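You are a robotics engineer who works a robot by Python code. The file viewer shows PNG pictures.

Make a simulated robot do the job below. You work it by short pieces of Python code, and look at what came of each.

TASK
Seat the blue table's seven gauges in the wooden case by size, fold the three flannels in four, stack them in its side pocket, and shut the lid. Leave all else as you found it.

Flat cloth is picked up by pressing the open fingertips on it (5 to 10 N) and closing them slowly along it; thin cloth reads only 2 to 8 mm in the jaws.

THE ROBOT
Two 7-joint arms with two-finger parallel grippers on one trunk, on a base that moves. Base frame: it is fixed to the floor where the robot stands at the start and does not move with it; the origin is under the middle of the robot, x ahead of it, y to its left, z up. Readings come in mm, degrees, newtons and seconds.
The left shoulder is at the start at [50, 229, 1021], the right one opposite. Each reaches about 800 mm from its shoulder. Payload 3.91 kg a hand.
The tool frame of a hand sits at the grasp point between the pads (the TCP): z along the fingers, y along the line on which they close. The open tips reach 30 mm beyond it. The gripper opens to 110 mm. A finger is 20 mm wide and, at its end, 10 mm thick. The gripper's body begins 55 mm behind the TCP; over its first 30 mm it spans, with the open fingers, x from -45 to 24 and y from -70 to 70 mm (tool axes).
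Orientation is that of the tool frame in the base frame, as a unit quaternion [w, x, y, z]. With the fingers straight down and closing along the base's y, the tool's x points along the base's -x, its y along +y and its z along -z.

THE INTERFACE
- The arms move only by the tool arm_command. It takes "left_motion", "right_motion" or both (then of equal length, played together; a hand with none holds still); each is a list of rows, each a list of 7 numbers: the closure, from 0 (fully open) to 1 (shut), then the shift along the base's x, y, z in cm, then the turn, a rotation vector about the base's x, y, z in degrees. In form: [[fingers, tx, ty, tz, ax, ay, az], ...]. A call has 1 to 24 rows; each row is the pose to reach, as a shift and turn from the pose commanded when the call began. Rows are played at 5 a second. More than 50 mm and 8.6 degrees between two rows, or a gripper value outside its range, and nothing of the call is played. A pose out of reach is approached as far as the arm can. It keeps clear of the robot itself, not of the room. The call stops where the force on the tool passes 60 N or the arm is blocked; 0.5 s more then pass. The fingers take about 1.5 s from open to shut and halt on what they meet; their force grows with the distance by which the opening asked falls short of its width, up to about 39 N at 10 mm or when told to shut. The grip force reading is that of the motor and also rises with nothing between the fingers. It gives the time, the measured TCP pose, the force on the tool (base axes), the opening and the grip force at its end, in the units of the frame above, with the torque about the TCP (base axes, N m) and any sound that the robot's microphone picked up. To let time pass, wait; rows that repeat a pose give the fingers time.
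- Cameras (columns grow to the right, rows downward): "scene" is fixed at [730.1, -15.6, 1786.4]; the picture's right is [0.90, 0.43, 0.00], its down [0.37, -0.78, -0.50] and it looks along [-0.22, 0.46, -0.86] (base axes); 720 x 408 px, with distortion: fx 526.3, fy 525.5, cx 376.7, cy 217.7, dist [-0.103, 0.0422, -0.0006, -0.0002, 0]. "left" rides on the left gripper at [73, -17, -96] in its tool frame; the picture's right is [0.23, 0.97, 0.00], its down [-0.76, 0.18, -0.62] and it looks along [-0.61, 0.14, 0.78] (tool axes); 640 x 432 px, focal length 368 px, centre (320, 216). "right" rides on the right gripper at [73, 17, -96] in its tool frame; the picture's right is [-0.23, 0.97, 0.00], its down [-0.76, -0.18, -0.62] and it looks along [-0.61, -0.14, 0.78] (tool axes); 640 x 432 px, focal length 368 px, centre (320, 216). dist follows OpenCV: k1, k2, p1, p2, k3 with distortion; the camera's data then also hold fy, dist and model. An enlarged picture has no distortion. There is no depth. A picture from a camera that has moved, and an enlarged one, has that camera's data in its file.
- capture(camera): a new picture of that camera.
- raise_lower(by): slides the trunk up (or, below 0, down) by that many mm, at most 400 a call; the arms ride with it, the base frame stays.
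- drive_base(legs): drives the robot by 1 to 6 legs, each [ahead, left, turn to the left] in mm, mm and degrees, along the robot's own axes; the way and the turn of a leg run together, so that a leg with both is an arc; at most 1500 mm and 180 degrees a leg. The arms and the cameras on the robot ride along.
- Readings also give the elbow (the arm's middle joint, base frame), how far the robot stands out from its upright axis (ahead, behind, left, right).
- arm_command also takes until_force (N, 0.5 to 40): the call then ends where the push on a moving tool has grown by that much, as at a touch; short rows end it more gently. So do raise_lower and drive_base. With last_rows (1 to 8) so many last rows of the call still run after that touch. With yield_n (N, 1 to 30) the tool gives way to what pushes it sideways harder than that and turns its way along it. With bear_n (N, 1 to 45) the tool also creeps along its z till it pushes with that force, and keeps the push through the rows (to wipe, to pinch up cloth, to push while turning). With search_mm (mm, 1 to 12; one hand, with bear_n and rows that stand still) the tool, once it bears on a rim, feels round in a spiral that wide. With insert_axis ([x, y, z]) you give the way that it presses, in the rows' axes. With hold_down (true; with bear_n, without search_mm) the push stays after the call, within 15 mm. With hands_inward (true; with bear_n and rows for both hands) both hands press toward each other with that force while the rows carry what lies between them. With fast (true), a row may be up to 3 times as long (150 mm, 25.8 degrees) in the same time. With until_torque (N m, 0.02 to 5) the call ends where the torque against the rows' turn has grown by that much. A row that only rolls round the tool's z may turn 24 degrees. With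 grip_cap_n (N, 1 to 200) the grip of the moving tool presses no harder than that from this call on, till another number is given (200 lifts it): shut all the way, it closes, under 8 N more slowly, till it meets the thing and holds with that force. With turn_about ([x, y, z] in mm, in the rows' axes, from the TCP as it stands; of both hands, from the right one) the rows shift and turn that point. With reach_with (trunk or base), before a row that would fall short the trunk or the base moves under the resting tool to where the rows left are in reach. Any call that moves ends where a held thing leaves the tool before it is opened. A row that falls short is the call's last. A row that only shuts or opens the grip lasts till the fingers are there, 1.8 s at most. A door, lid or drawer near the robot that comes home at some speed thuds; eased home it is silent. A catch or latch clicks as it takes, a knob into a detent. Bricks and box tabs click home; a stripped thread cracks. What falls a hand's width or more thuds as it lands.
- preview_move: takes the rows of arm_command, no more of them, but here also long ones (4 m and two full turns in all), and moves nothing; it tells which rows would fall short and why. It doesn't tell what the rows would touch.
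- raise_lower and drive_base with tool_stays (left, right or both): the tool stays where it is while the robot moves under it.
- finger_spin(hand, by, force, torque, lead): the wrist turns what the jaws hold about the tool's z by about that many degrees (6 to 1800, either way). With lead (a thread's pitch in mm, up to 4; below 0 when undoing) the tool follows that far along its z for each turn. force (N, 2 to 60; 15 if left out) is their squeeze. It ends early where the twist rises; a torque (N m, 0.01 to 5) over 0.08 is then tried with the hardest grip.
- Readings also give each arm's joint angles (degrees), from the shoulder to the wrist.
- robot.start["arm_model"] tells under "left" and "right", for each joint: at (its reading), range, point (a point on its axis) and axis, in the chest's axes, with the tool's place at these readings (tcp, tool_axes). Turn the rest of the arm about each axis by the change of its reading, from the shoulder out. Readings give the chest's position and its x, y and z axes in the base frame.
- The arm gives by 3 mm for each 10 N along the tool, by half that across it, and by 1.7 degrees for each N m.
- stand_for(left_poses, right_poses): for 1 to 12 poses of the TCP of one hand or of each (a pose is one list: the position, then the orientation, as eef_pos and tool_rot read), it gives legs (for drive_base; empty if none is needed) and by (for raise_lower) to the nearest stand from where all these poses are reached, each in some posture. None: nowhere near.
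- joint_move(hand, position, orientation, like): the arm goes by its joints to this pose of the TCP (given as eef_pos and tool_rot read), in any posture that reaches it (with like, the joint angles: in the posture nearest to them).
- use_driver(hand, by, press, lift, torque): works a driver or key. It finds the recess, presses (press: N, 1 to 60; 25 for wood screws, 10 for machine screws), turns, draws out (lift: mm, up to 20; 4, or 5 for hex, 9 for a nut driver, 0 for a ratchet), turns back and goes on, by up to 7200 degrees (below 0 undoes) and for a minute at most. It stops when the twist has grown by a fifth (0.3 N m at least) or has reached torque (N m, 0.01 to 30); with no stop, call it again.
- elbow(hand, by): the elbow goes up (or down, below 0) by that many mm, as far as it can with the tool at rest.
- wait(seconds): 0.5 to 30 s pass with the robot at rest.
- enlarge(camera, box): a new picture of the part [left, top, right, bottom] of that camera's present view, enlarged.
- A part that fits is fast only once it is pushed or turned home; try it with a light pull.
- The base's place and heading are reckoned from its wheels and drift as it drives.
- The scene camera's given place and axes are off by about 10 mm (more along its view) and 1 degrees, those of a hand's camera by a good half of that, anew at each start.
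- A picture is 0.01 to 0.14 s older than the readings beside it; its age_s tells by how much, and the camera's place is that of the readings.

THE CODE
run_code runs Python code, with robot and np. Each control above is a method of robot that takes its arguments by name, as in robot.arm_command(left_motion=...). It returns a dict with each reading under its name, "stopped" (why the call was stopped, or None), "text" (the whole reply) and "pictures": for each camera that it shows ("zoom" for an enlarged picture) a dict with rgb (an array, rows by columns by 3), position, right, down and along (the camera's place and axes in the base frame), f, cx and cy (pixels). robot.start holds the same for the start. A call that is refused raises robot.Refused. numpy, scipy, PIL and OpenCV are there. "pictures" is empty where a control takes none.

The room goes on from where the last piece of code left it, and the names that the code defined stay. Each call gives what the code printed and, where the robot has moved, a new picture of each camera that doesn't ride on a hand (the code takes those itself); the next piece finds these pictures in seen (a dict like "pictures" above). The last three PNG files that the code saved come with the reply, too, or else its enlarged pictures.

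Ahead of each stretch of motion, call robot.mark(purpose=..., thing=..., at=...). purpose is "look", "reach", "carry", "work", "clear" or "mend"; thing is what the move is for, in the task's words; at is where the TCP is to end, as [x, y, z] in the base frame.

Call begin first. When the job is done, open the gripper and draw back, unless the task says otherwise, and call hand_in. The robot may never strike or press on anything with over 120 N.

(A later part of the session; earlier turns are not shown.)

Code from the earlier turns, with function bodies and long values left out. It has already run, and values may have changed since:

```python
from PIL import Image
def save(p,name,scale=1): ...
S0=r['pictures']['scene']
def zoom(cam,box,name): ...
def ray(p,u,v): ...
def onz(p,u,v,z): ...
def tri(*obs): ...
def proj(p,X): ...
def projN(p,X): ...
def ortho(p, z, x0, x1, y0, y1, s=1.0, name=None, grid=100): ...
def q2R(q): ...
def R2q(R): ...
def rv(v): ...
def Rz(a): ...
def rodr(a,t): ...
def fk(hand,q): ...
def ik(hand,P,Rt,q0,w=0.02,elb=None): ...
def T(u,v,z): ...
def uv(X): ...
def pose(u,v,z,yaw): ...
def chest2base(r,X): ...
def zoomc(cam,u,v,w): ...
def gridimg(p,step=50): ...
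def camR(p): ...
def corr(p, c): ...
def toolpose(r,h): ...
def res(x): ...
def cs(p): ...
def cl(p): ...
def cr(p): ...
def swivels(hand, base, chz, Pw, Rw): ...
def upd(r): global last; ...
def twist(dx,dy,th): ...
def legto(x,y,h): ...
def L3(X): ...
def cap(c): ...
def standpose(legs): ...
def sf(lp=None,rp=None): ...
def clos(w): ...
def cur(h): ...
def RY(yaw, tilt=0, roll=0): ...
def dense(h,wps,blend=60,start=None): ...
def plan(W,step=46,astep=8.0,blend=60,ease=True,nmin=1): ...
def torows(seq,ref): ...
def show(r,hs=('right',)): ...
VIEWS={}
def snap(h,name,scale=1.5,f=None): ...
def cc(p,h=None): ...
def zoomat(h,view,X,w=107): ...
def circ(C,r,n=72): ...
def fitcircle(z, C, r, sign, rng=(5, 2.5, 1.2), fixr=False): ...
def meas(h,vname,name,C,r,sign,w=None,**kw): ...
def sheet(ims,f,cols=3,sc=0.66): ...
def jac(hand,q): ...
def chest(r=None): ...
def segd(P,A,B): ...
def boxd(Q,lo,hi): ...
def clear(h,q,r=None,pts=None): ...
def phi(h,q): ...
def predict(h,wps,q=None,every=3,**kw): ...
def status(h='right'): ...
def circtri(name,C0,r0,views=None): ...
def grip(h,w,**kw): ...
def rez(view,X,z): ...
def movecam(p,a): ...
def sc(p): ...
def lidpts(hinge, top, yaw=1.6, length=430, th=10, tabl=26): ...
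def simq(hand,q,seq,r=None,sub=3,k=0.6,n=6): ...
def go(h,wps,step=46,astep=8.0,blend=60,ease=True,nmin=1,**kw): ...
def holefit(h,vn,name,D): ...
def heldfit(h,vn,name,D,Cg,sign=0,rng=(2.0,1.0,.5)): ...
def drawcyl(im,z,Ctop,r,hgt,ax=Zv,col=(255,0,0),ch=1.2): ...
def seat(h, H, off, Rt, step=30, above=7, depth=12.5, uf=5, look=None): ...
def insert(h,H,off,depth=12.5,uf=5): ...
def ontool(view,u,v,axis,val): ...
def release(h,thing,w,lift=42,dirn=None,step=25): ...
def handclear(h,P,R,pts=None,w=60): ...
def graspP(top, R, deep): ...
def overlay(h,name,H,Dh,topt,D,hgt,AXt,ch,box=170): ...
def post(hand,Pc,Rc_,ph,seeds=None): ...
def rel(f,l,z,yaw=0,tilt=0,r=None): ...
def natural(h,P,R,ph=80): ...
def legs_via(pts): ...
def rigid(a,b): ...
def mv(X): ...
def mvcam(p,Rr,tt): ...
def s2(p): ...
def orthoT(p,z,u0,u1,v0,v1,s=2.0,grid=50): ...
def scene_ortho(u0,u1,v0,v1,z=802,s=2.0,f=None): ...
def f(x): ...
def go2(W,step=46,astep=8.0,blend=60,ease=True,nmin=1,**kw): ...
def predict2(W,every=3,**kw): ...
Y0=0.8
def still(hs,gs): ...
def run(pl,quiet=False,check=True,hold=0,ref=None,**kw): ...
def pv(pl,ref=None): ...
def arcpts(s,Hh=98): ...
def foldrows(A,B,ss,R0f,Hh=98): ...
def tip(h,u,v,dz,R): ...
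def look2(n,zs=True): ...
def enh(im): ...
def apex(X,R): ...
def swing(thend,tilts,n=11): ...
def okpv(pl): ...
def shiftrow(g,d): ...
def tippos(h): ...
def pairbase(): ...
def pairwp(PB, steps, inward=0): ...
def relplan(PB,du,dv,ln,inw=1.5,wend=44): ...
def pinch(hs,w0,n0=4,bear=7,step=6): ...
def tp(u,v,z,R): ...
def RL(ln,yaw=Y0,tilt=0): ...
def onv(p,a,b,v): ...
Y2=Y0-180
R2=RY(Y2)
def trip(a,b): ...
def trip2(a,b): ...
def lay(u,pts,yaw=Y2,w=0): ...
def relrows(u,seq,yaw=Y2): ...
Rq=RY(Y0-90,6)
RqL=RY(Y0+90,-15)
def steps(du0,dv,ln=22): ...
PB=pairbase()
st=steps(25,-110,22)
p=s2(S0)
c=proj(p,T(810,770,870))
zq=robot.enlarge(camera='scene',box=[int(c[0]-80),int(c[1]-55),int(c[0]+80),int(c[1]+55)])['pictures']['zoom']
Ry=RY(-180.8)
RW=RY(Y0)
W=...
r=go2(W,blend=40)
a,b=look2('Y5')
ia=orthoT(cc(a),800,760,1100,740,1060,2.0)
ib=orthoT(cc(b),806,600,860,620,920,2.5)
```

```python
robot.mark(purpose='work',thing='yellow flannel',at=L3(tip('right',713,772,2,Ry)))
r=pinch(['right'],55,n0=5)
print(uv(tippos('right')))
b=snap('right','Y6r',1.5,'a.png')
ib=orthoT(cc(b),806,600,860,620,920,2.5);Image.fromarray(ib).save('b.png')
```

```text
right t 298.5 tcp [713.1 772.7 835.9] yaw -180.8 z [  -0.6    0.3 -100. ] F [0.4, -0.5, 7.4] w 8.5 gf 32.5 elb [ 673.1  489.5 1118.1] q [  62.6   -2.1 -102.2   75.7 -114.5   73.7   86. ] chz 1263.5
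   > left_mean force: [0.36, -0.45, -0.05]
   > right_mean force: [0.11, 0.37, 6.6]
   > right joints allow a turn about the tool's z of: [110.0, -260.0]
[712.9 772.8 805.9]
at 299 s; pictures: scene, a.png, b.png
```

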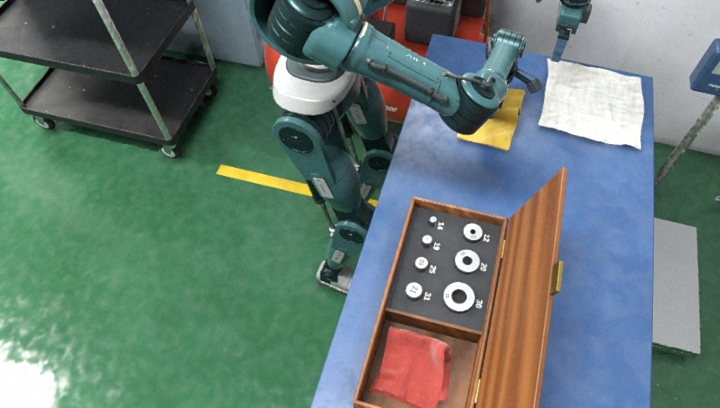

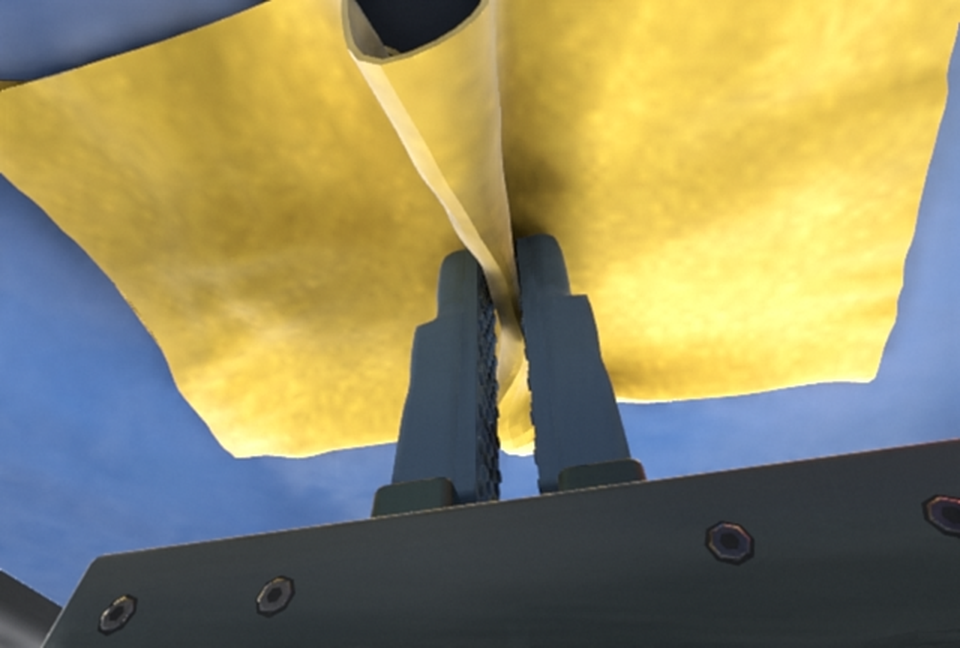

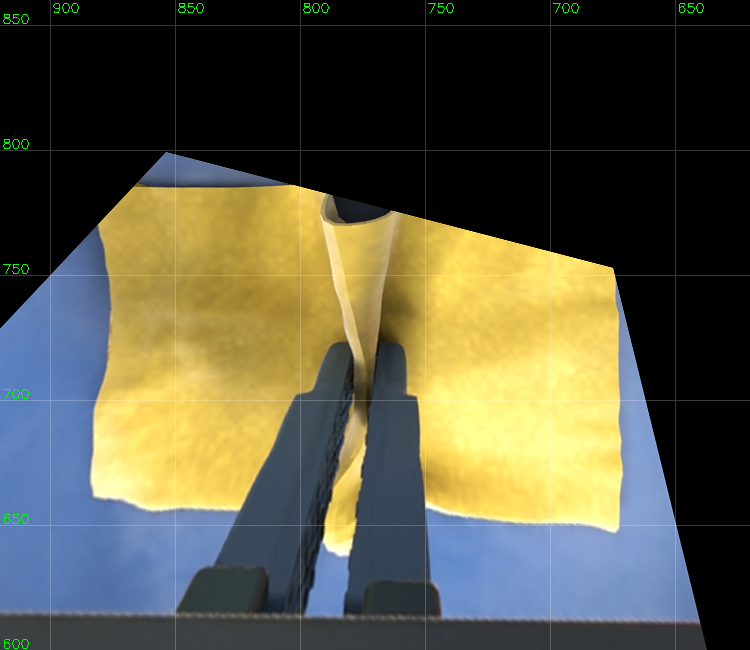

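```python
P,R=cur('right')
wps=[(P+T(0,-3,110),R,0),(T(708,700,1020),RY(-180),0)]
robot.mark(purpose='work',thing='yellow flannel',at=L3(wps[-1][0]))
r=go('right',wps,step=28,blend=50)
b=snap('right','Y7r',1.5,'a.png')
p=s2(S0);c=proj(p,T(715,700,920))
zq=robot.enlarge(camera='scene',box=[int(c[0]-70),int(c[1]-50),int(c[0]+70),int(c[1]+50)])['pictures']['zoom'];Image.fromarray(zq['rgb']).save('b.png')
```

```text
right t 300.7 tcp [ 707.9  698.2 1017.6] yaw -180.2 z [   0.3   -0.6 -100. ] F [0.5, -0.6, 0.0] w 7.8 gf 30.8 elb [ 701.1  398.5 1205.9] q [  79.2   14.8  -89.4  106.6 -100.9   91.3   92.9] chz 1263.4
   > right joints allow a turn about the tool's z of: [90.0, -260.0]
at 302 s; pictures: scene, a.png, b.png
```

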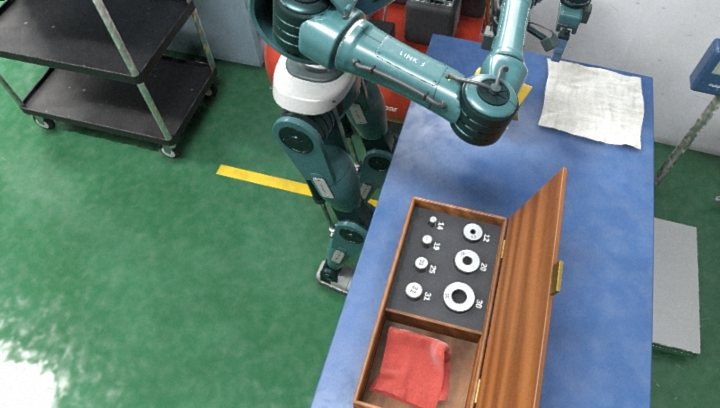

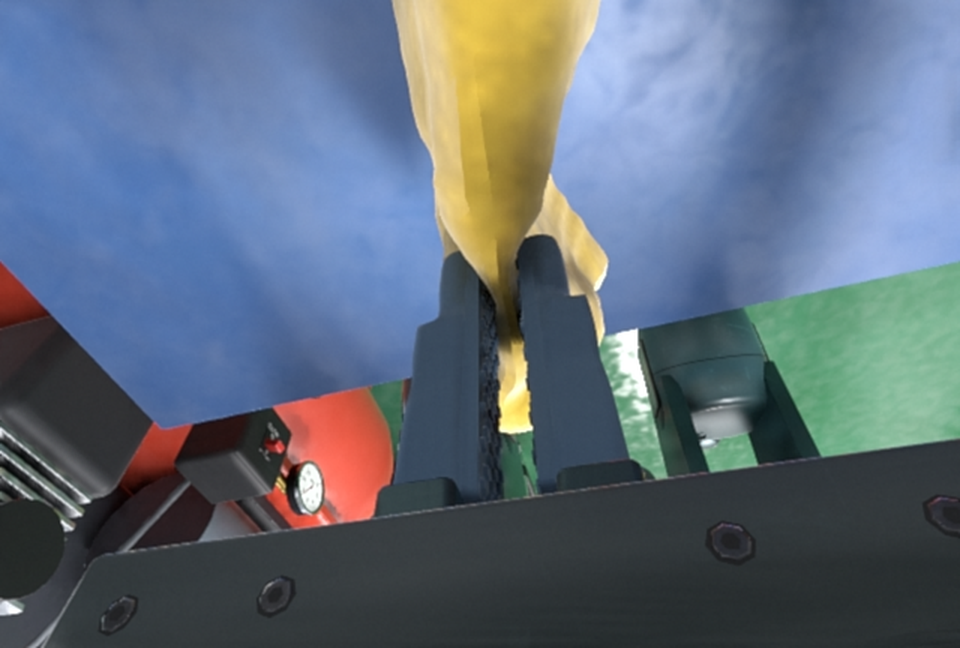

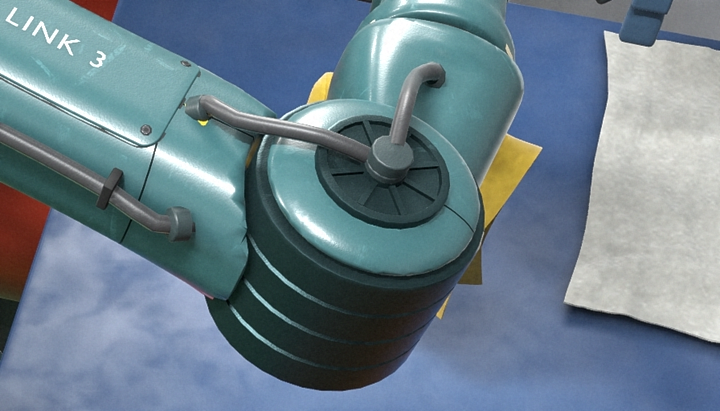

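```python
wps=[(T(702,560,1062),RY(-180),0),(T(697,200,1062),R2,0),(T(695,72,1040),R2,0)]
qs=predict('right',wps,every=4)
robot.mark(purpose='carry',thing='yellow flannel',at=L3(wps[-1][0]))
r=go('right',wps,step=42)
b=snap('right','Y8r',1.5,'a.png')
z1=robot.enlarge(camera='scene',box=[350,310,490,408])['pictures']['zoom'];Image.fromarray(z1['rgb']).resize((1200,700)).save('b.png');print(z1['rgb'].shape)
```

```text
0 [ 706.9  674.5 1025.2] err 0 phi 96 elb [ 697.9  375.  1215.3] clr [169.6 156.6 174.6 211.7] [ 81.  19. -90. 111. -99.  91.  92.]
4 [ 701.1  498.3 1062. ] err 0 phi 91 elb [ 600.2  215.2 1253.5] clr [266.6 253.6 206.6  94.6] [ 87.  55. -89. 128. -92.  90.  74.]
8 [ 698.6  317.2 1062. ] err 0 phi 89 elb [ 451.2  146.9 1261.4] clr [409.  396.  200.8  91.7] [ 87.  85. -90. 123. -91.  88.  38.]
12 [ 696.   136.7 1051.1] err 0 phi 87 elb [ 396.5  142.9 1264.5] clr [453.4 448.8 192.9  91.2] [ 85.  96. -89.  97. -90.  86.   2.]
14 [ 695.   72. 1040.] err 0 phi 85 elb [ 404.9  142.9 1263.7] clr [451.5 440.6 191.3  86.7] [ 83.  94. -90.  83. -89.  83. -11.]
right t 305.8 tcp [ 695.1   72.9 1040. ] yaw -179.1 z [  -0.6    0.  -100. ] F [0.3, -0.3, 0.6] w 7.8 gf 30.3 elb [ 405.8  142.7 1266.1] q [ 73.2  93.9 -80.5  83.2 -88.1  83.3 -10.7] chz 1262.5
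   > right joints allow a turn about the tool's z of: [180.0, -160.0]
(411, 720, 3)
at 307 s; pictures: scene, a.png, b.png
```

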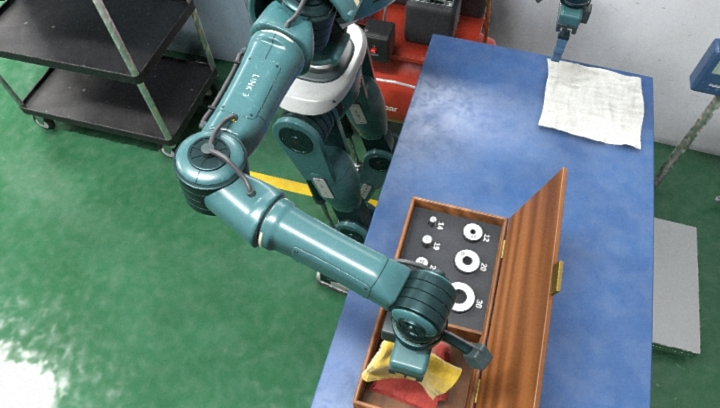

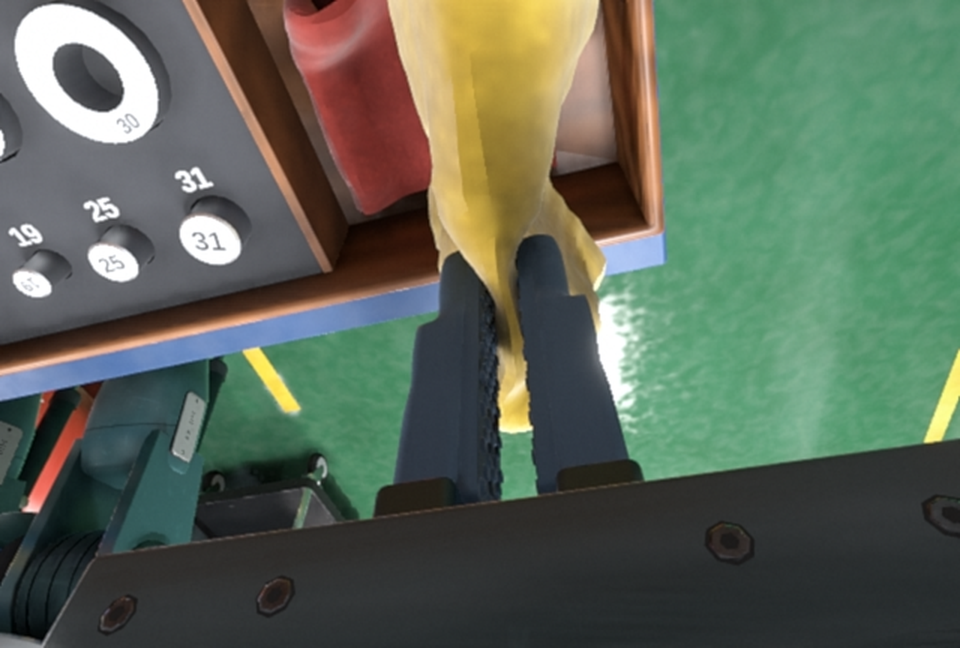

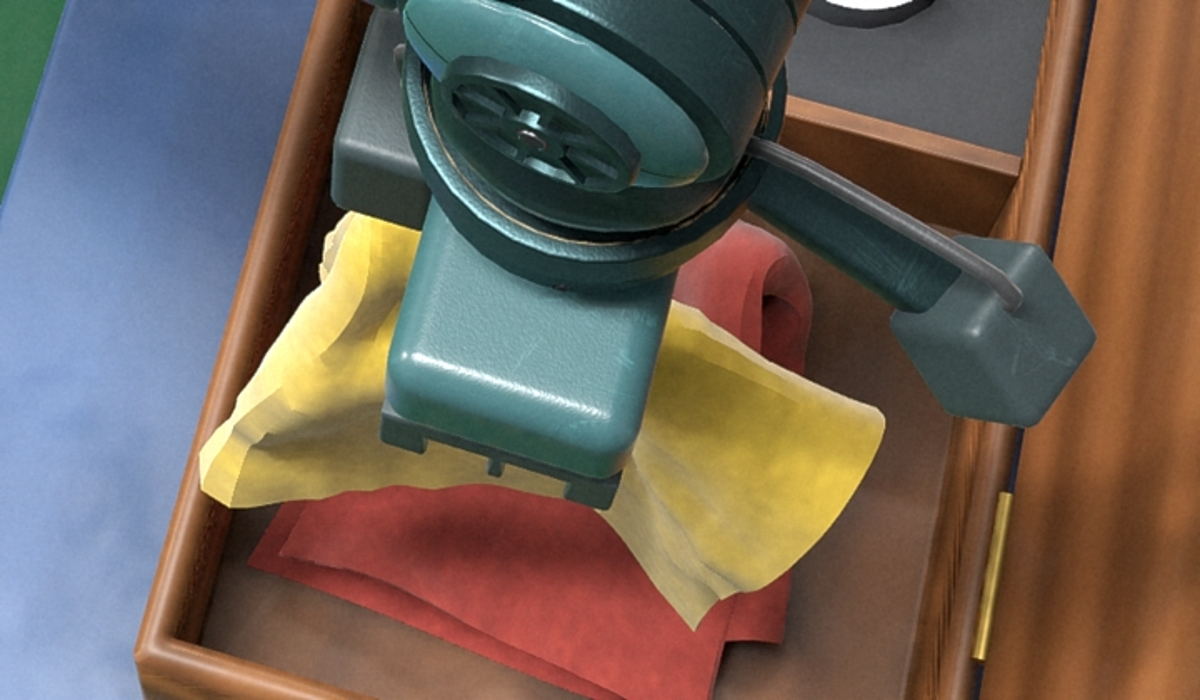

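```python
zs=s2(z1);g=cc(VIEWS['Y8r']);k=720/1200
def trip3(a,b): 
    X,e=tri((zs,a[0]*k,a[1]*411/700),(g,b[0]/1.5,b[1]/1.5));return uv(X),e
print('near bottom',trip3((203,470),(605,268)),trip3((230,505),(605,268)),trip3((230,505),(590,288)),trip3((203,470),(590,288)))
print('near top',trip3((350,213),(515,432)))
for z in(880,900,920,1000,1020):print(z,[uv(onz(zs,a*k,b_*411/700,z)) for a,b_ in((200,470),(697,628),(885,420),(350,213))])
print('red',[uv(onz(zs,a*k,b_*411/700,z)) for a,b_,z in((248,565,812),(283,555,820),(395,118,820),(810,290,825),(782,642,815),(712,700,822))])
```

```text
near bottom (array([626.7,  39.1, 919.4]), [2.8, 2.8]) (array([633.7,  36. , 925.3]), [1.8, 1.8]) (array([632.2,  39.5, 932.1]), [7.0, 7.0]) (array([624.7,  42.7, 925.3]), [2.7, 2.7])
near top (array([ 651.2,   79.3, 1026.2]), [0.1, 0.1])
880 [array([620.5,  50. , 880. ]), array([750. ,  48.7, 880. ]), array([784.4, 110.9, 880. ]), array([639. , 123.1, 880. ])]
900 [array([622.6,  45.6, 900. ]), array([749.2,  44.3, 900. ]), array([782.9, 105.2, 900. ]), array([640.7, 117.1, 900. ])]
920 [array([624.7,  41.2, 920. ]), array([748.5,  40. , 920. ]), array([781.4,  99.4, 920. ]), array([642.3, 111.2, 920. ])]
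1000 [array([ 633. ,   23.7, 1000. ]), array([ 745.5,   22.5, 1000. ]), array([ 775.4,   76.6, 1000. ]), array([ 649. ,   87.2, 1000. ])]
1020 [array([ 635. ,   19.3, 1020. ]), array([ 744.7,   18.2, 1020. ]), array([ 773.9,   70.9, 1020. ]), array([ 650.7,   81.2, 1020. ])]
red [array([633.2,  45.1, 812. ]), array([642.1,  48.5, 820. ]), array([638.8, 170.5, 820. ]), array([761.7, 154.8, 825. ]), array([774.8,  65.8, 815. ]), array([760. ,  45.2, 822. ])]
at 307 s; pictures: none, as the robot has not moved
```

```python
def lay2(pts,yaw=Y2,w=0): return [(tp(u,v,z,RL(ln,yaw,tl)),RL(ln,yaw,tl),w) for u,v,z,ln,tl in pts]
pts=[(698,58,968,0,-8),(697,28,940,0,-8),(697,28,926,0,-8),(696,48,917,2,-8),(695,72,903,5,-7),(694,97,882,8,-6),(693,122,860,11,-5),(693,141,843,13,-4),(693,148,836,14,-3)]
wps=lay2(pts);print(uv(wps[0][1]@[0,0,100]))
pl=plan({'right':wps},step=17,blend=12);print(len(pl['right']))
robot.mark(purpose='carry',thing='yellow flannel',at=L3(wps[-1][0]))
r=run(pl)
a=snap('right','Y9r',1.5,'a.png')
z1=robot.enlarge(camera='scene',box=[350,310,490,408])['pictures']['zoom'];Image.fromarray(z1['rgb']).resize((1200,700)).save('b.png')
```

```text
[ 13.9   0.2 -99. ]
16
right t 310.2 tcp [691.3 154.6 864.5] yaw -178.8 z [  5.6 -24.5 -96.8] F [0.6, -0.9, 0.4] w 3.6 gf 13.5 elb [ 452.3  147.8 1236.1] q [  64.8   83.8 -104.    97.2 -117.1   54.4   27.2] chz 1263.3
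   > right joints allow a turn about the tool's z of: [140.0, -200.0]
at 310 s; pictures: scene, a.png, b.png
```

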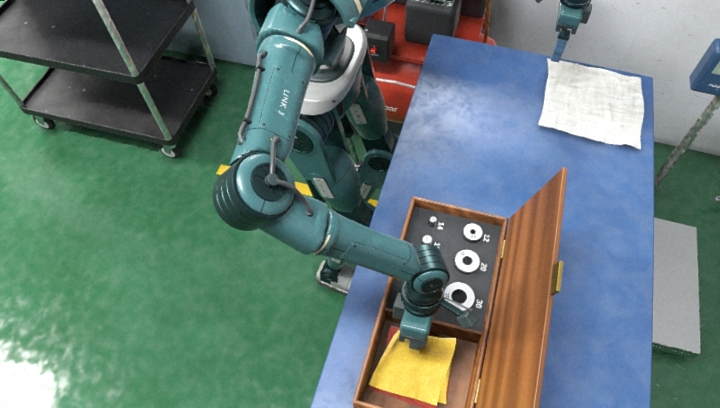

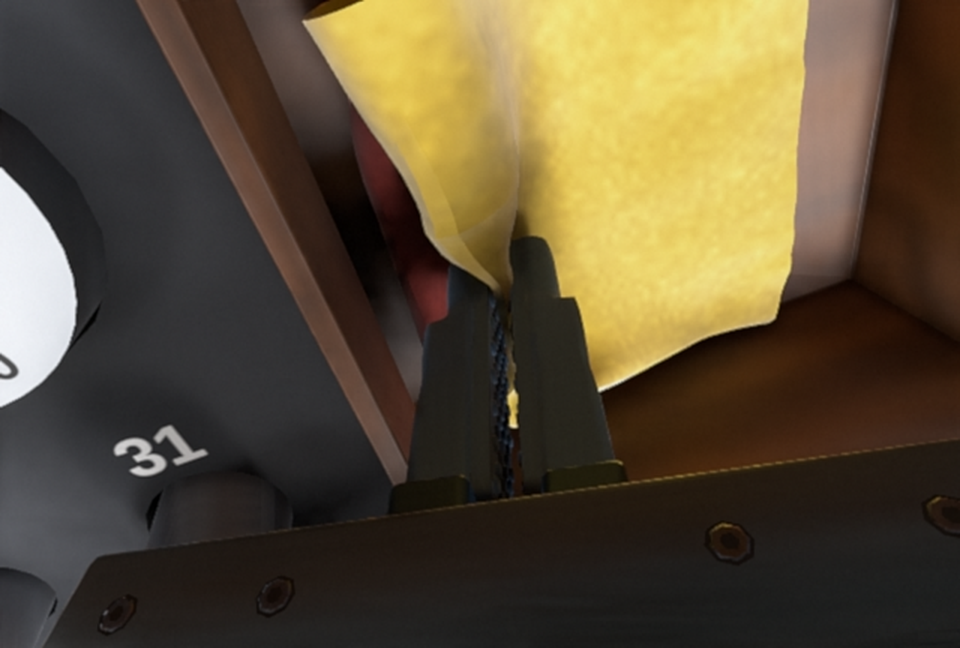

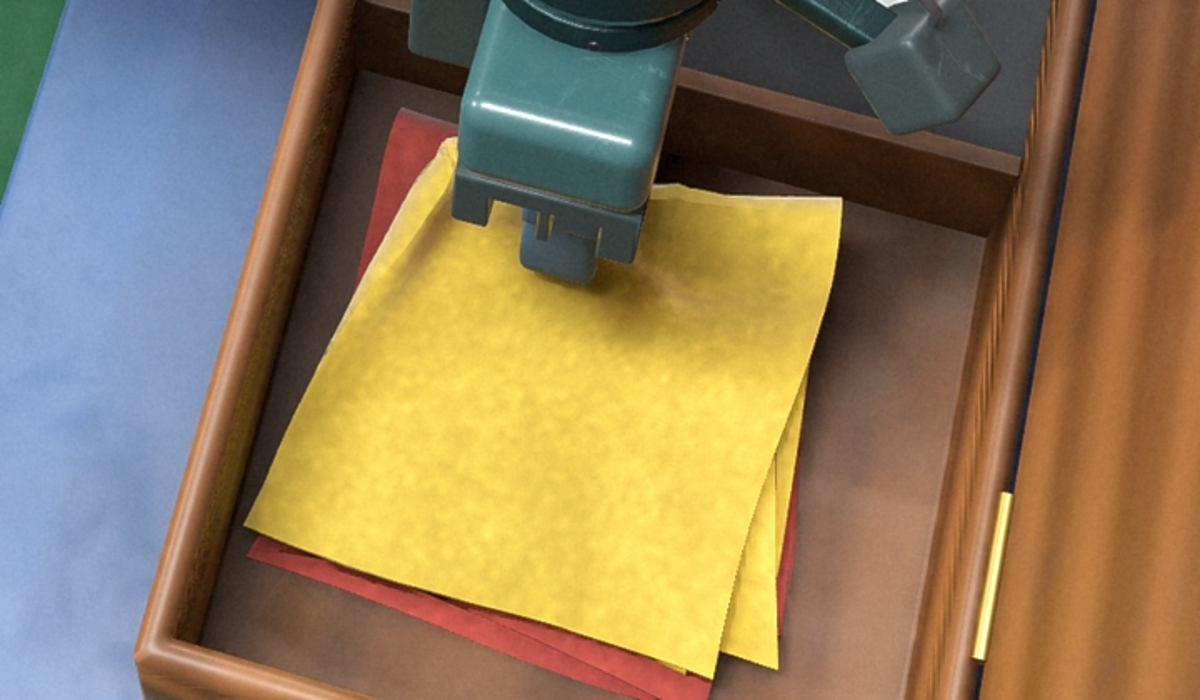

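```python
def relrows2(seq,yaw=Y2): return {'right':[(tp(u,v,z,RL(ln,yaw,tl)),RL(ln,yaw,tl),clos(w)) for u,v,z,ln,tl,w in seq]}
seq=[(693,148,837,14,-3,12),(693,148,839,13,-3,19),(693,152,851,11,-3,20),(693,159,866,8,-2,20),(693,168,885,5,-1,22),(693,172,915,2,0,30),(692,180,950,0,0,38),(690,200,972,0,0,42)]
pl=relrows2(seq)
robot.mark(purpose='clear',thing='yellow flannel',at=L3(pl['right'][-1][0]))
r=run(pl)
a=snap('right','Y10r',1.5,'a.png')
z1=robot.enlarge(camera='scene',box=[350,310,490,408])['pictures']['zoom'];Image.fromarray(z1['rgb']).resize((1200,700)).save('b.png')
```

```text
right t 312.3 tcp [ 690.1  200.  1002.8] yaw -179.3 z [   0.    0. -100.] F [0.2, -0.8, 0.1] w 42.2 gf 0.0 elb [ 403.9  143.  1263.9] q [ 74.7  94.3 -88.7 108.1 -93.3  76.4  14.5] chz 1263.3
   > right joints allow a turn about the tool's z of: [150.0, -180.0]
at 312 s; pictures: scene, a.png, b.png
```

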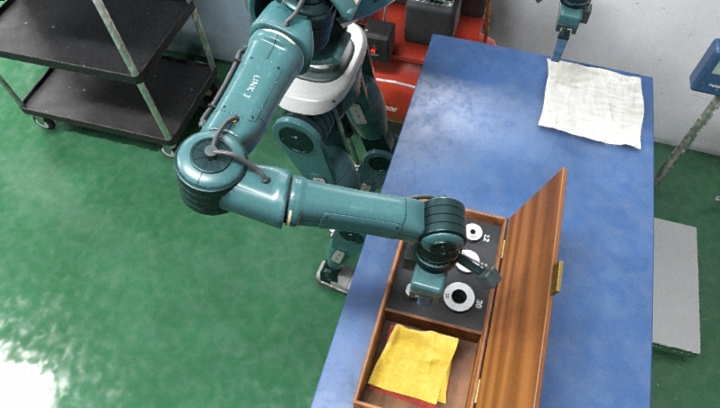

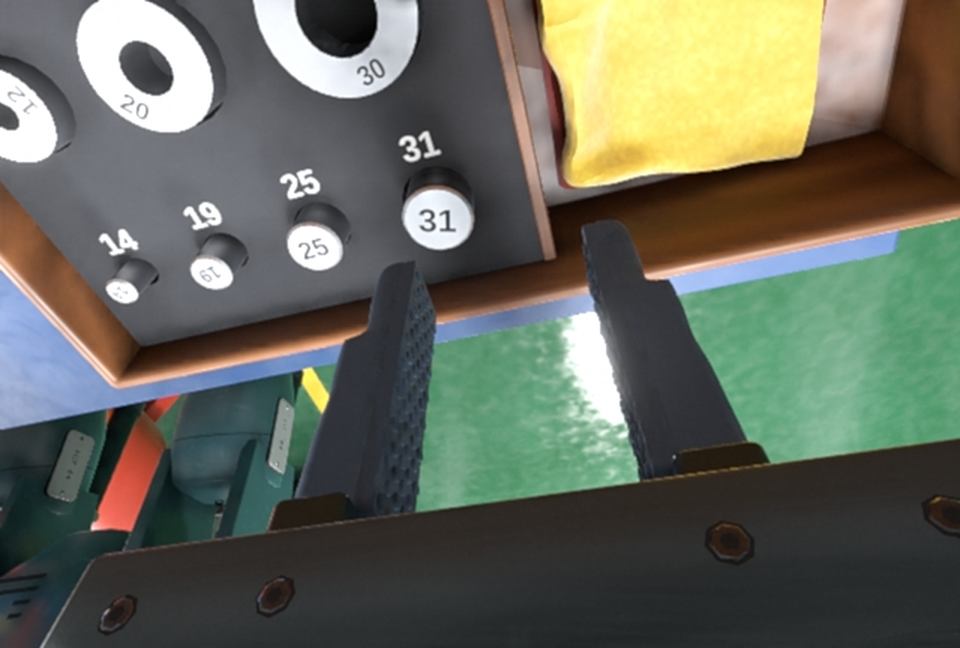

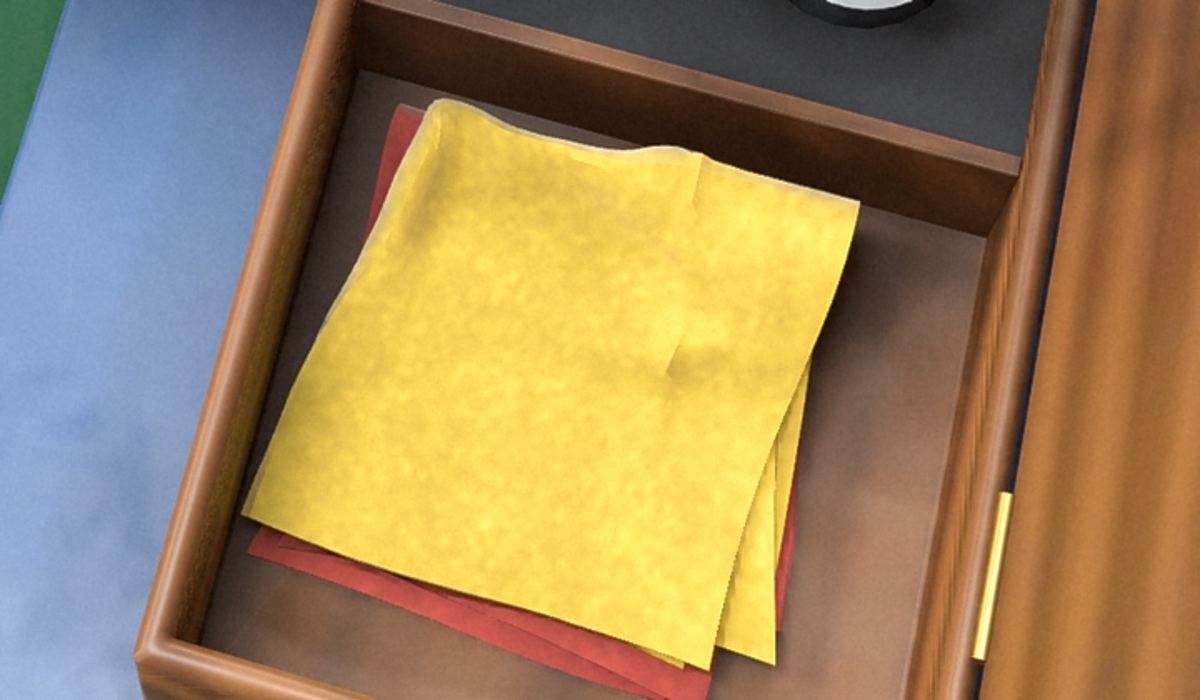

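```python
P0=tip('left',856,890,8,RW)
wps=[(tip('left',850,900,50,RW),RW,100),(P0,RW,100)]
chk={'left':[(P0,RW,clos(100)),(P0+T(-110,0,-6),RW,clos(100)),(P0+T(-220,0,-6),RW,clos(100))]}
print(okpv(chk))
robot.mark(purpose='reach',thing='white flannel',at=L3(P0))
r=go('left',wps,step=35,blend=30)
g_=clos(100);ds=[0,0,0,0,0,6,18,36,58,80,102,124,146,168,188,204,214,218]
rows=[shiftrow(g_,T(-d,0,0)) for d in ds]
robot.mark(purpose='carry',thing='white flannel',at=L3(P0+T(-218,0,-7)))
r=upd(robot.arm_command(left_motion=rows,bear_n=6));show(r,['left'])
a=snap('left','H1l',1.5,'a.png')
im,zp=scene_ortho(560,1000,720,1060,z=803,s=2.0,f='b.png')
```

```text
True
left t 313.7 tcp [855.5 890.  836.9] yaw 1.1 z [   0.2   -0.2 -100. ] F [0.8, -0.4, -0.1] w 100.1 gf 0.0 elb [ 658.6 1052.1 1188.2] q [  75.5   29.3 -112.8   70.8  -93.1   57.7 -135. ] chz 1264.8
   > left joints allow a turn about the tool's z of: [30.0, -310.0]
left t 317.6 tcp [639.6 889.  830.3] yaw 0.9 z [   0.1   -1.  -100. ] F [2.1, -0.4, 6.8] w 100.1 gf 0.1 elb [ 593.1 1136.5 1188.1] q [  72.1   48.6 -122.3  118.2 -127.    57.7  -96.2] chz 1264.8
   > left joints allow a turn about the tool's z of: [90.0, -320.0]
at 318 s; pictures: scene, a.png, b.png
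```

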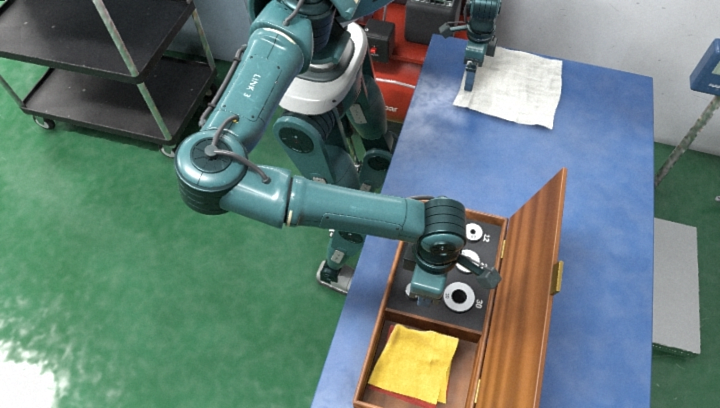

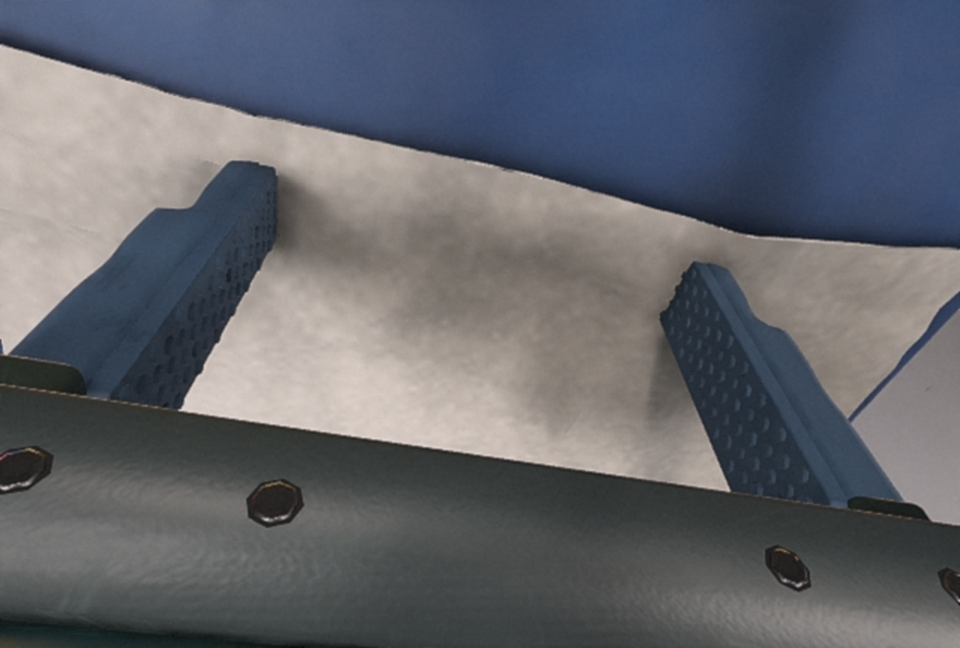

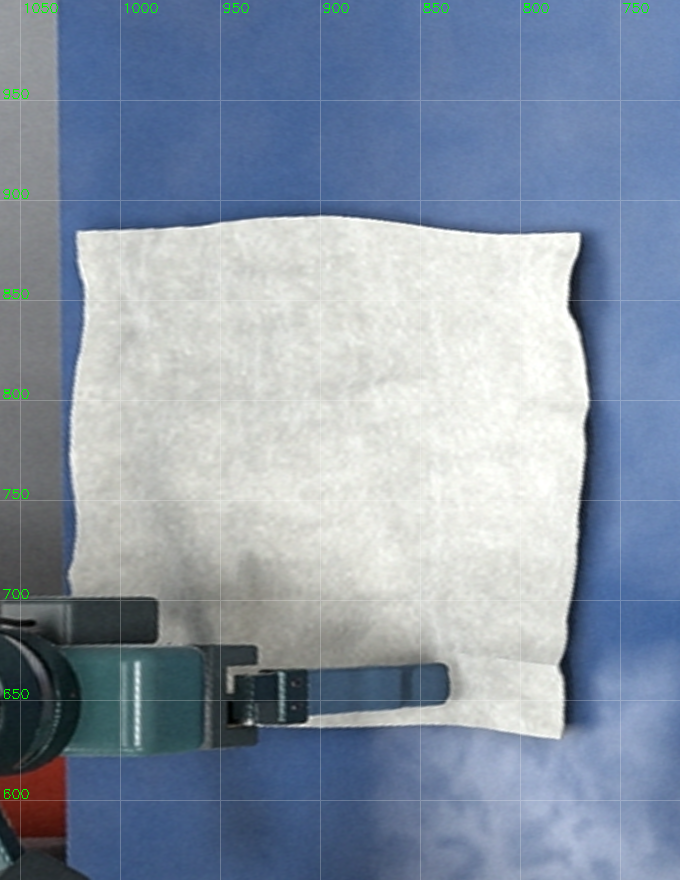

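```python
uR,vR,uL,vL=743,775,742,1006
W={'right':[(T(690,420,1005),RY(-145),42),(T(720,650,965),RY(-100,4),42),(tip('right',uR,vR-8,55,Rq),Rq,42),(tip('right',uR,vR,7,Rq),Rq,42)],
   'left':[(tip('left',650,900,55,RY(10)),RY(10),90),(tip('left',705,975,70,RY(60,-10)),RY(60,-10),55),(tip('left',uL,vL,45,RqL),RqL,42),(tip('left',uL,vL,11,RqL),RqL,42)]}
Q=predict2(W,every=3,blend=40)
robot.mark(purpose='reach',thing='white flannel',at=L3(tip('right',uR,vR,0,Rq)))
r=go2(W,blend=40,step=42)
a,b=look2('H2')
ia=orthoT(cc(a),800,590,900,880,1060,2.2);ib=orthoT(cc(b),803,590,900,720,900,2.2);Image.fromarray(np.hstack([ia,ib])).save('c.png')
```

```text
right 0 [ 690.1  223.7 1002.7] err 0 phi 81 elb [ 409.6  142.8 1264.3] clr [448.1 436.4 165.8  74.6] [ 74.  93. -88. 111. -94.  76.  15.]
left 0 [640.8 890.2 836.1] err 0 phi 75 elb [ 587.7 1140.3 1187.2] clr [650.8 707.8 462.3 422.2] [  71.   50. -120.  119. -126.   59.  -97.]
right 3 [ 690.   354.8 1004.2] err 0 phi 86 elb [ 474.1  152.1 1245.8] clr [381.7 368.7 170.9  68.4] [  74.   81.  -87.  126. -100.   81.   22.]
left 3 [647.7 897.9 867. ] err 0 phi 79 elb [ 572.1 1155.  1194.4] clr [650.8 728.  468.8 429.7] [  71.   54. -114.  122. -123.   65.  -96.]
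right 6 [696.8 471.9 996. ] err 0 phi 91 elb [ 576.4  201.6 1216.9] clr [273.6 260.6 162.7  92.2] [  74.   59.  -89.  127. -104.   86.   25.]
left 6 [663.9 919.2 885.9] err 0 phi 80 elb [ 551.8 1170.5 1201.7] clr [650.8 751.  486.5 450. ] [  71.   59. -108.  121. -115.   66.  -92.]
right 9 [710.2 574.9 978.1] err 0 phi 94 elb [ 656.7  289.9 1199.1] clr [195.7 182.7 164.6 133.1] [  76.   36.  -93.  117. -105.   88.   18.]
left 9 [688.7 953.4 893.2] err 0 phi 80 elb [ 530.4 1183.6 1206.8] clr [650.8 772.1 521.4 468. ] [  69.   64. -102.  114. -105.   65.  -85.]
right 12 [724.6 673.6 949.9] err 0 phi 93 elb [ 695.9  393.2 1188.6] clr [155.5 142.5 151.9 218.5] [  76.   16.  -98.  101. -105.   86.    6.]
left 12 [713.8 984.9 891.4] err 0 phi 79 elb [ 517.4 1189.9 1207. ] clr [650.8 783.1 560.6 475.8] [ 67.  66. -97. 106. -96.  62. -76.]
right 15 [740.4 757.5 895.1] err 0 phi 93 elb [ 692.3  491.2 1164.2] clr [154.7 141.7 161.7 291.1] [  72.   -2. -102.   77. -106.   81.   -6.]
left 15 [ 736.3 1008.2  873.6] err 0 phi 77 elb [ 509.7 1191.7 1200. ] clr [650.8 786.8 594.9 501.9] [ 63.  67. -94.  99. -92.  55. -64.]
right 17 [743.  778.1 842.2] err 0 phi 94 elb [ 674.6  524.9 1136.6] clr [172.9 159.9 179.9 309.1] [  66.   -9. -105.   64. -109.   76.  -11.]
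left 17 [ 741.9 1013.8  838.6] err 0 phi 75 elb [ 518.1 1183.6 1183.6] clr [650.8 773.9 599.4 507.9] [ 59.  64. -94.  92. -91.  51. -66.]
right t 321.7 tcp [742.8 778.8 841.5] yaw -89.4 z [  0.1 -10.6 -99.4] F [0.5, -0.8, 0.4] w 42.2 gf 0.0 elb [ 672.8  524.  1131.8] q [  65.1   -8.7 -103.5   63.9 -110.    77.4  -10.6] chz 1263.8
left t 321.7 tcp [ 739.8 1014.1  835.4] yaw -269.7 z [ -1.4 -25.9 -96.6] F [0.3, -0.7, -0.5] w 43.2 gf 0.1 elb [ 533.7 1181.  1201. ] q [  69.    62.8 -108.7   91.9  -85.6   46.9  -66.8] chz 1263.8
   > left joints allow a turn about the tool's z of: [100.0, -240.0]
   > right joints allow a turn about the tool's z of: [200.0, -160.0]
at 322 s; pictures: scene, a.png, c.png
```

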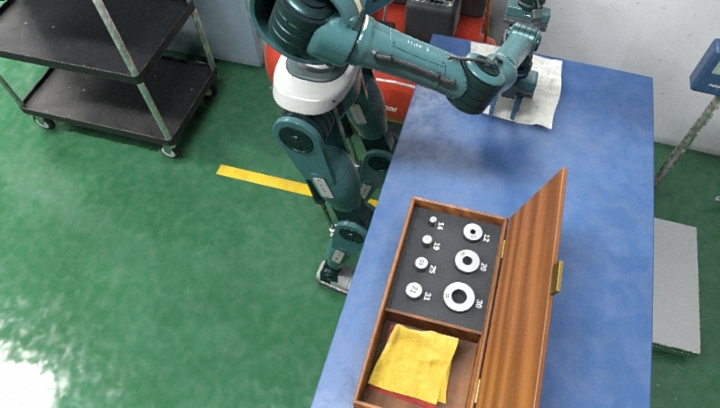

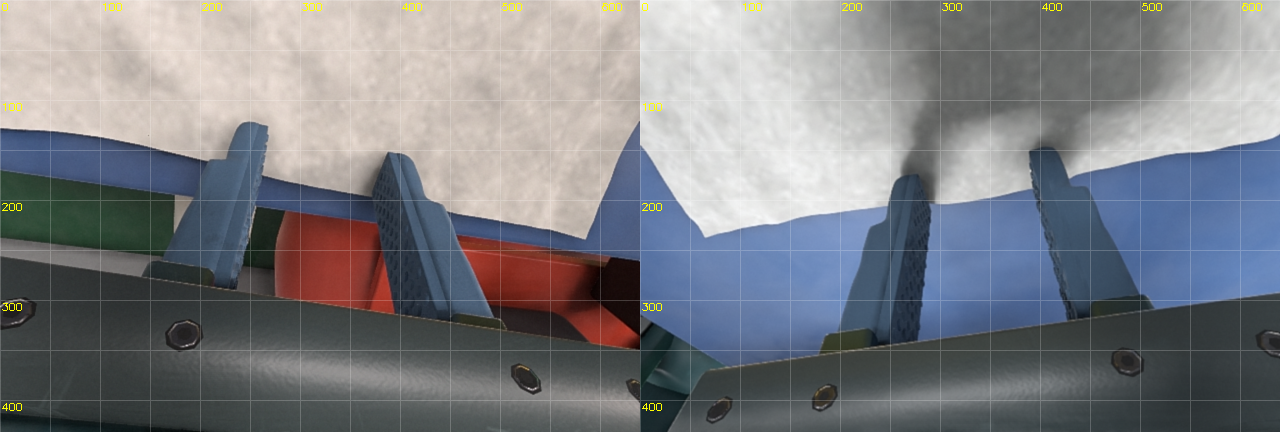

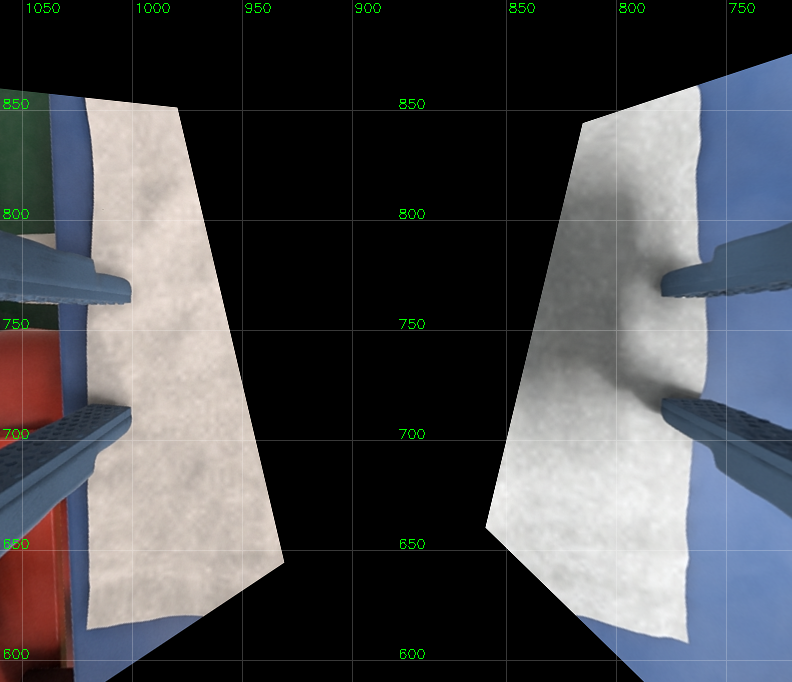

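```python
robot.mark(purpose='work',thing='white flannel',at=L3(tip('right',uR,vR,0,Rq)))
r=pinch(['right','left'],42,n0=5)
print(uv(tippos('right')),uv(tippos('left')))
a,b=look2('H3')
PB=pairbase()
def stepsW(duh,dv,ln=22): return [(4,dv*.08,50,0),(duh*.35,dv*.4,118,0),(duh,dv,138,0),(duh-18,dv,118,ln*.15),(duh-48,dv,99,ln*.4),(duh-92,dv,54,ln*.75),(duh-128,dv,22,ln),(duh-146,dv,7,ln)]
st=stepsW(80,-120)
W=pairwp(PB,st,1.5);print(okpv({h:[(P,R,1.0) for P,R in W[h]] for h in W}))
```

```text
right t 340.6 tcp [742.8 778.3 835.7] yaw -89.3 z [  0.5 -10.4 -99.5] F [0.3, -0.3, 7.0] w 2.2 gf 38.8 elb [ 671.2  526.4 1129.1] q [  64.6   -9.  -104.    62.9 -110.4   76.7  -11.1] chz 1263.9
left t 340.6 tcp [ 741.2 1011.8  831.1] yaw -269.6 z [ -0.6 -26.3 -96.5] F [0.1, -0.7, 7.4] w 2.6 gf 14.8 elb [ 536.4 1179.5 1197.9] q [  68.1   62.2 -108.3   91.1  -85.6   46.1  -67. ] chz 1263.9
   > left_mean force: [0.9, -0.32, 7.11]
   > right_mean force: [0.62, -0.89, 6.9]
   > left joints allow a turn about the tool's z of: [100.0, -240.0]
   > right joints allow a turn about the tool's z of: [200.0, -160.0]
[742.9 775.2 805.9] [ 741.  1003.9  802.2]
True
at 341 s; pictures: scene, a.png
```

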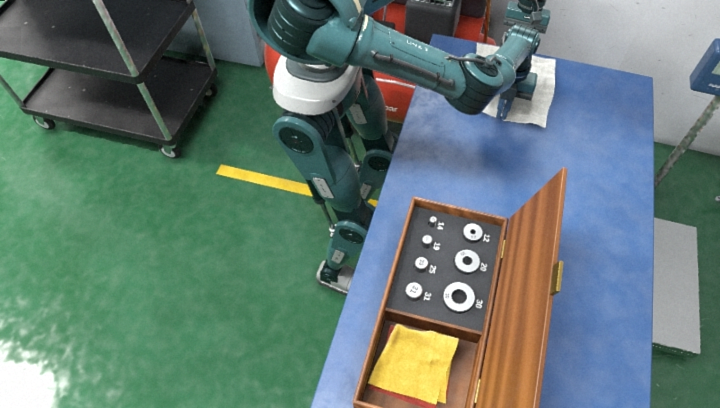

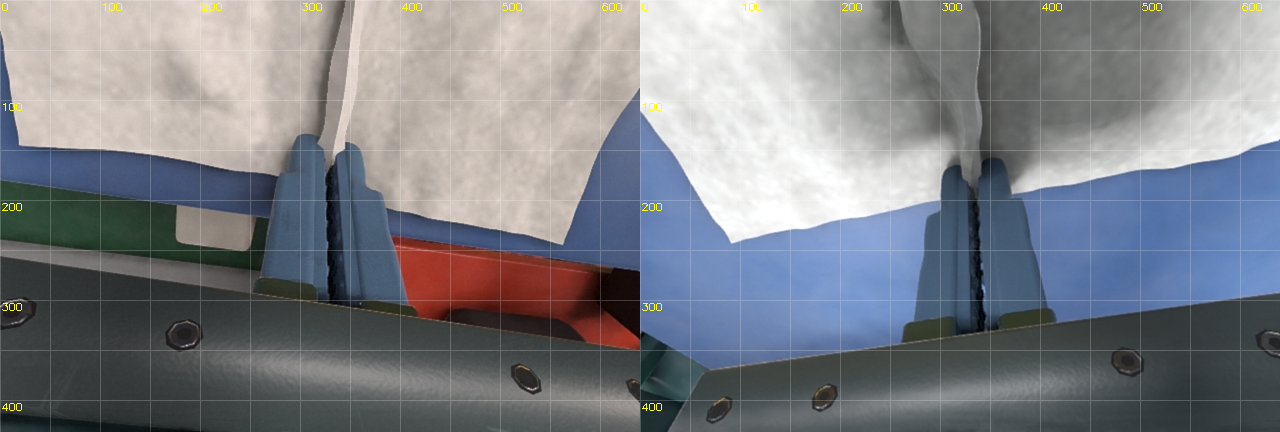

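```python
W=pairwp(PB,st[:3],1.5);W={h:[(P,R,0) for P,R in W[h]] for h in W}
robot.mark(purpose='work',thing='white flannel',at=L3(W['right'][-1][0]))
r=go2(W,step=26,blend=40)
a,b=look2('H4')
p=s2(S0);c=proj(p,T(820,770,870))
zq=robot.enlarge(camera='scene',box=[int(c[0]-80),int(c[1]-55),int(c[0]+80),int(c[1]+55)])['pictures']['zoom'];Image.fromarray(zq['rgb']).save('b.png')
```

```text
right t 343.1 tcp [822.3 658.8 970.5] yaw -89.2 z [ -0.  -11.  -99.4] F [0.1, -0.7, 0.3] w 2.0 gf 38.9 elb [ 703.8  408.1 1208.2] q [  80.1   13.1  -95.3   81.2 -100.6   87.1  -20.3] chz 1262.9
left t 343.1 tcp [820.  890.8 965.6] yaw -269.6 z [ -1.5 -25.8 -96.6] F [0.8, -0.4, -0.4] w 2.6 gf 15.0 elb [ 608.6 1132.6 1233. ] q [  83.4   48.1 -101.4   94.   -83.6   64.3  -47.7] chz 1262.9
   > left joints allow a turn about the tool's z of: [120.0, -220.0]
   > right joints allow a turn about the tool's z of: [210.0, -150.0]
at 344 s; pictures: scene, a.png, b.png
```

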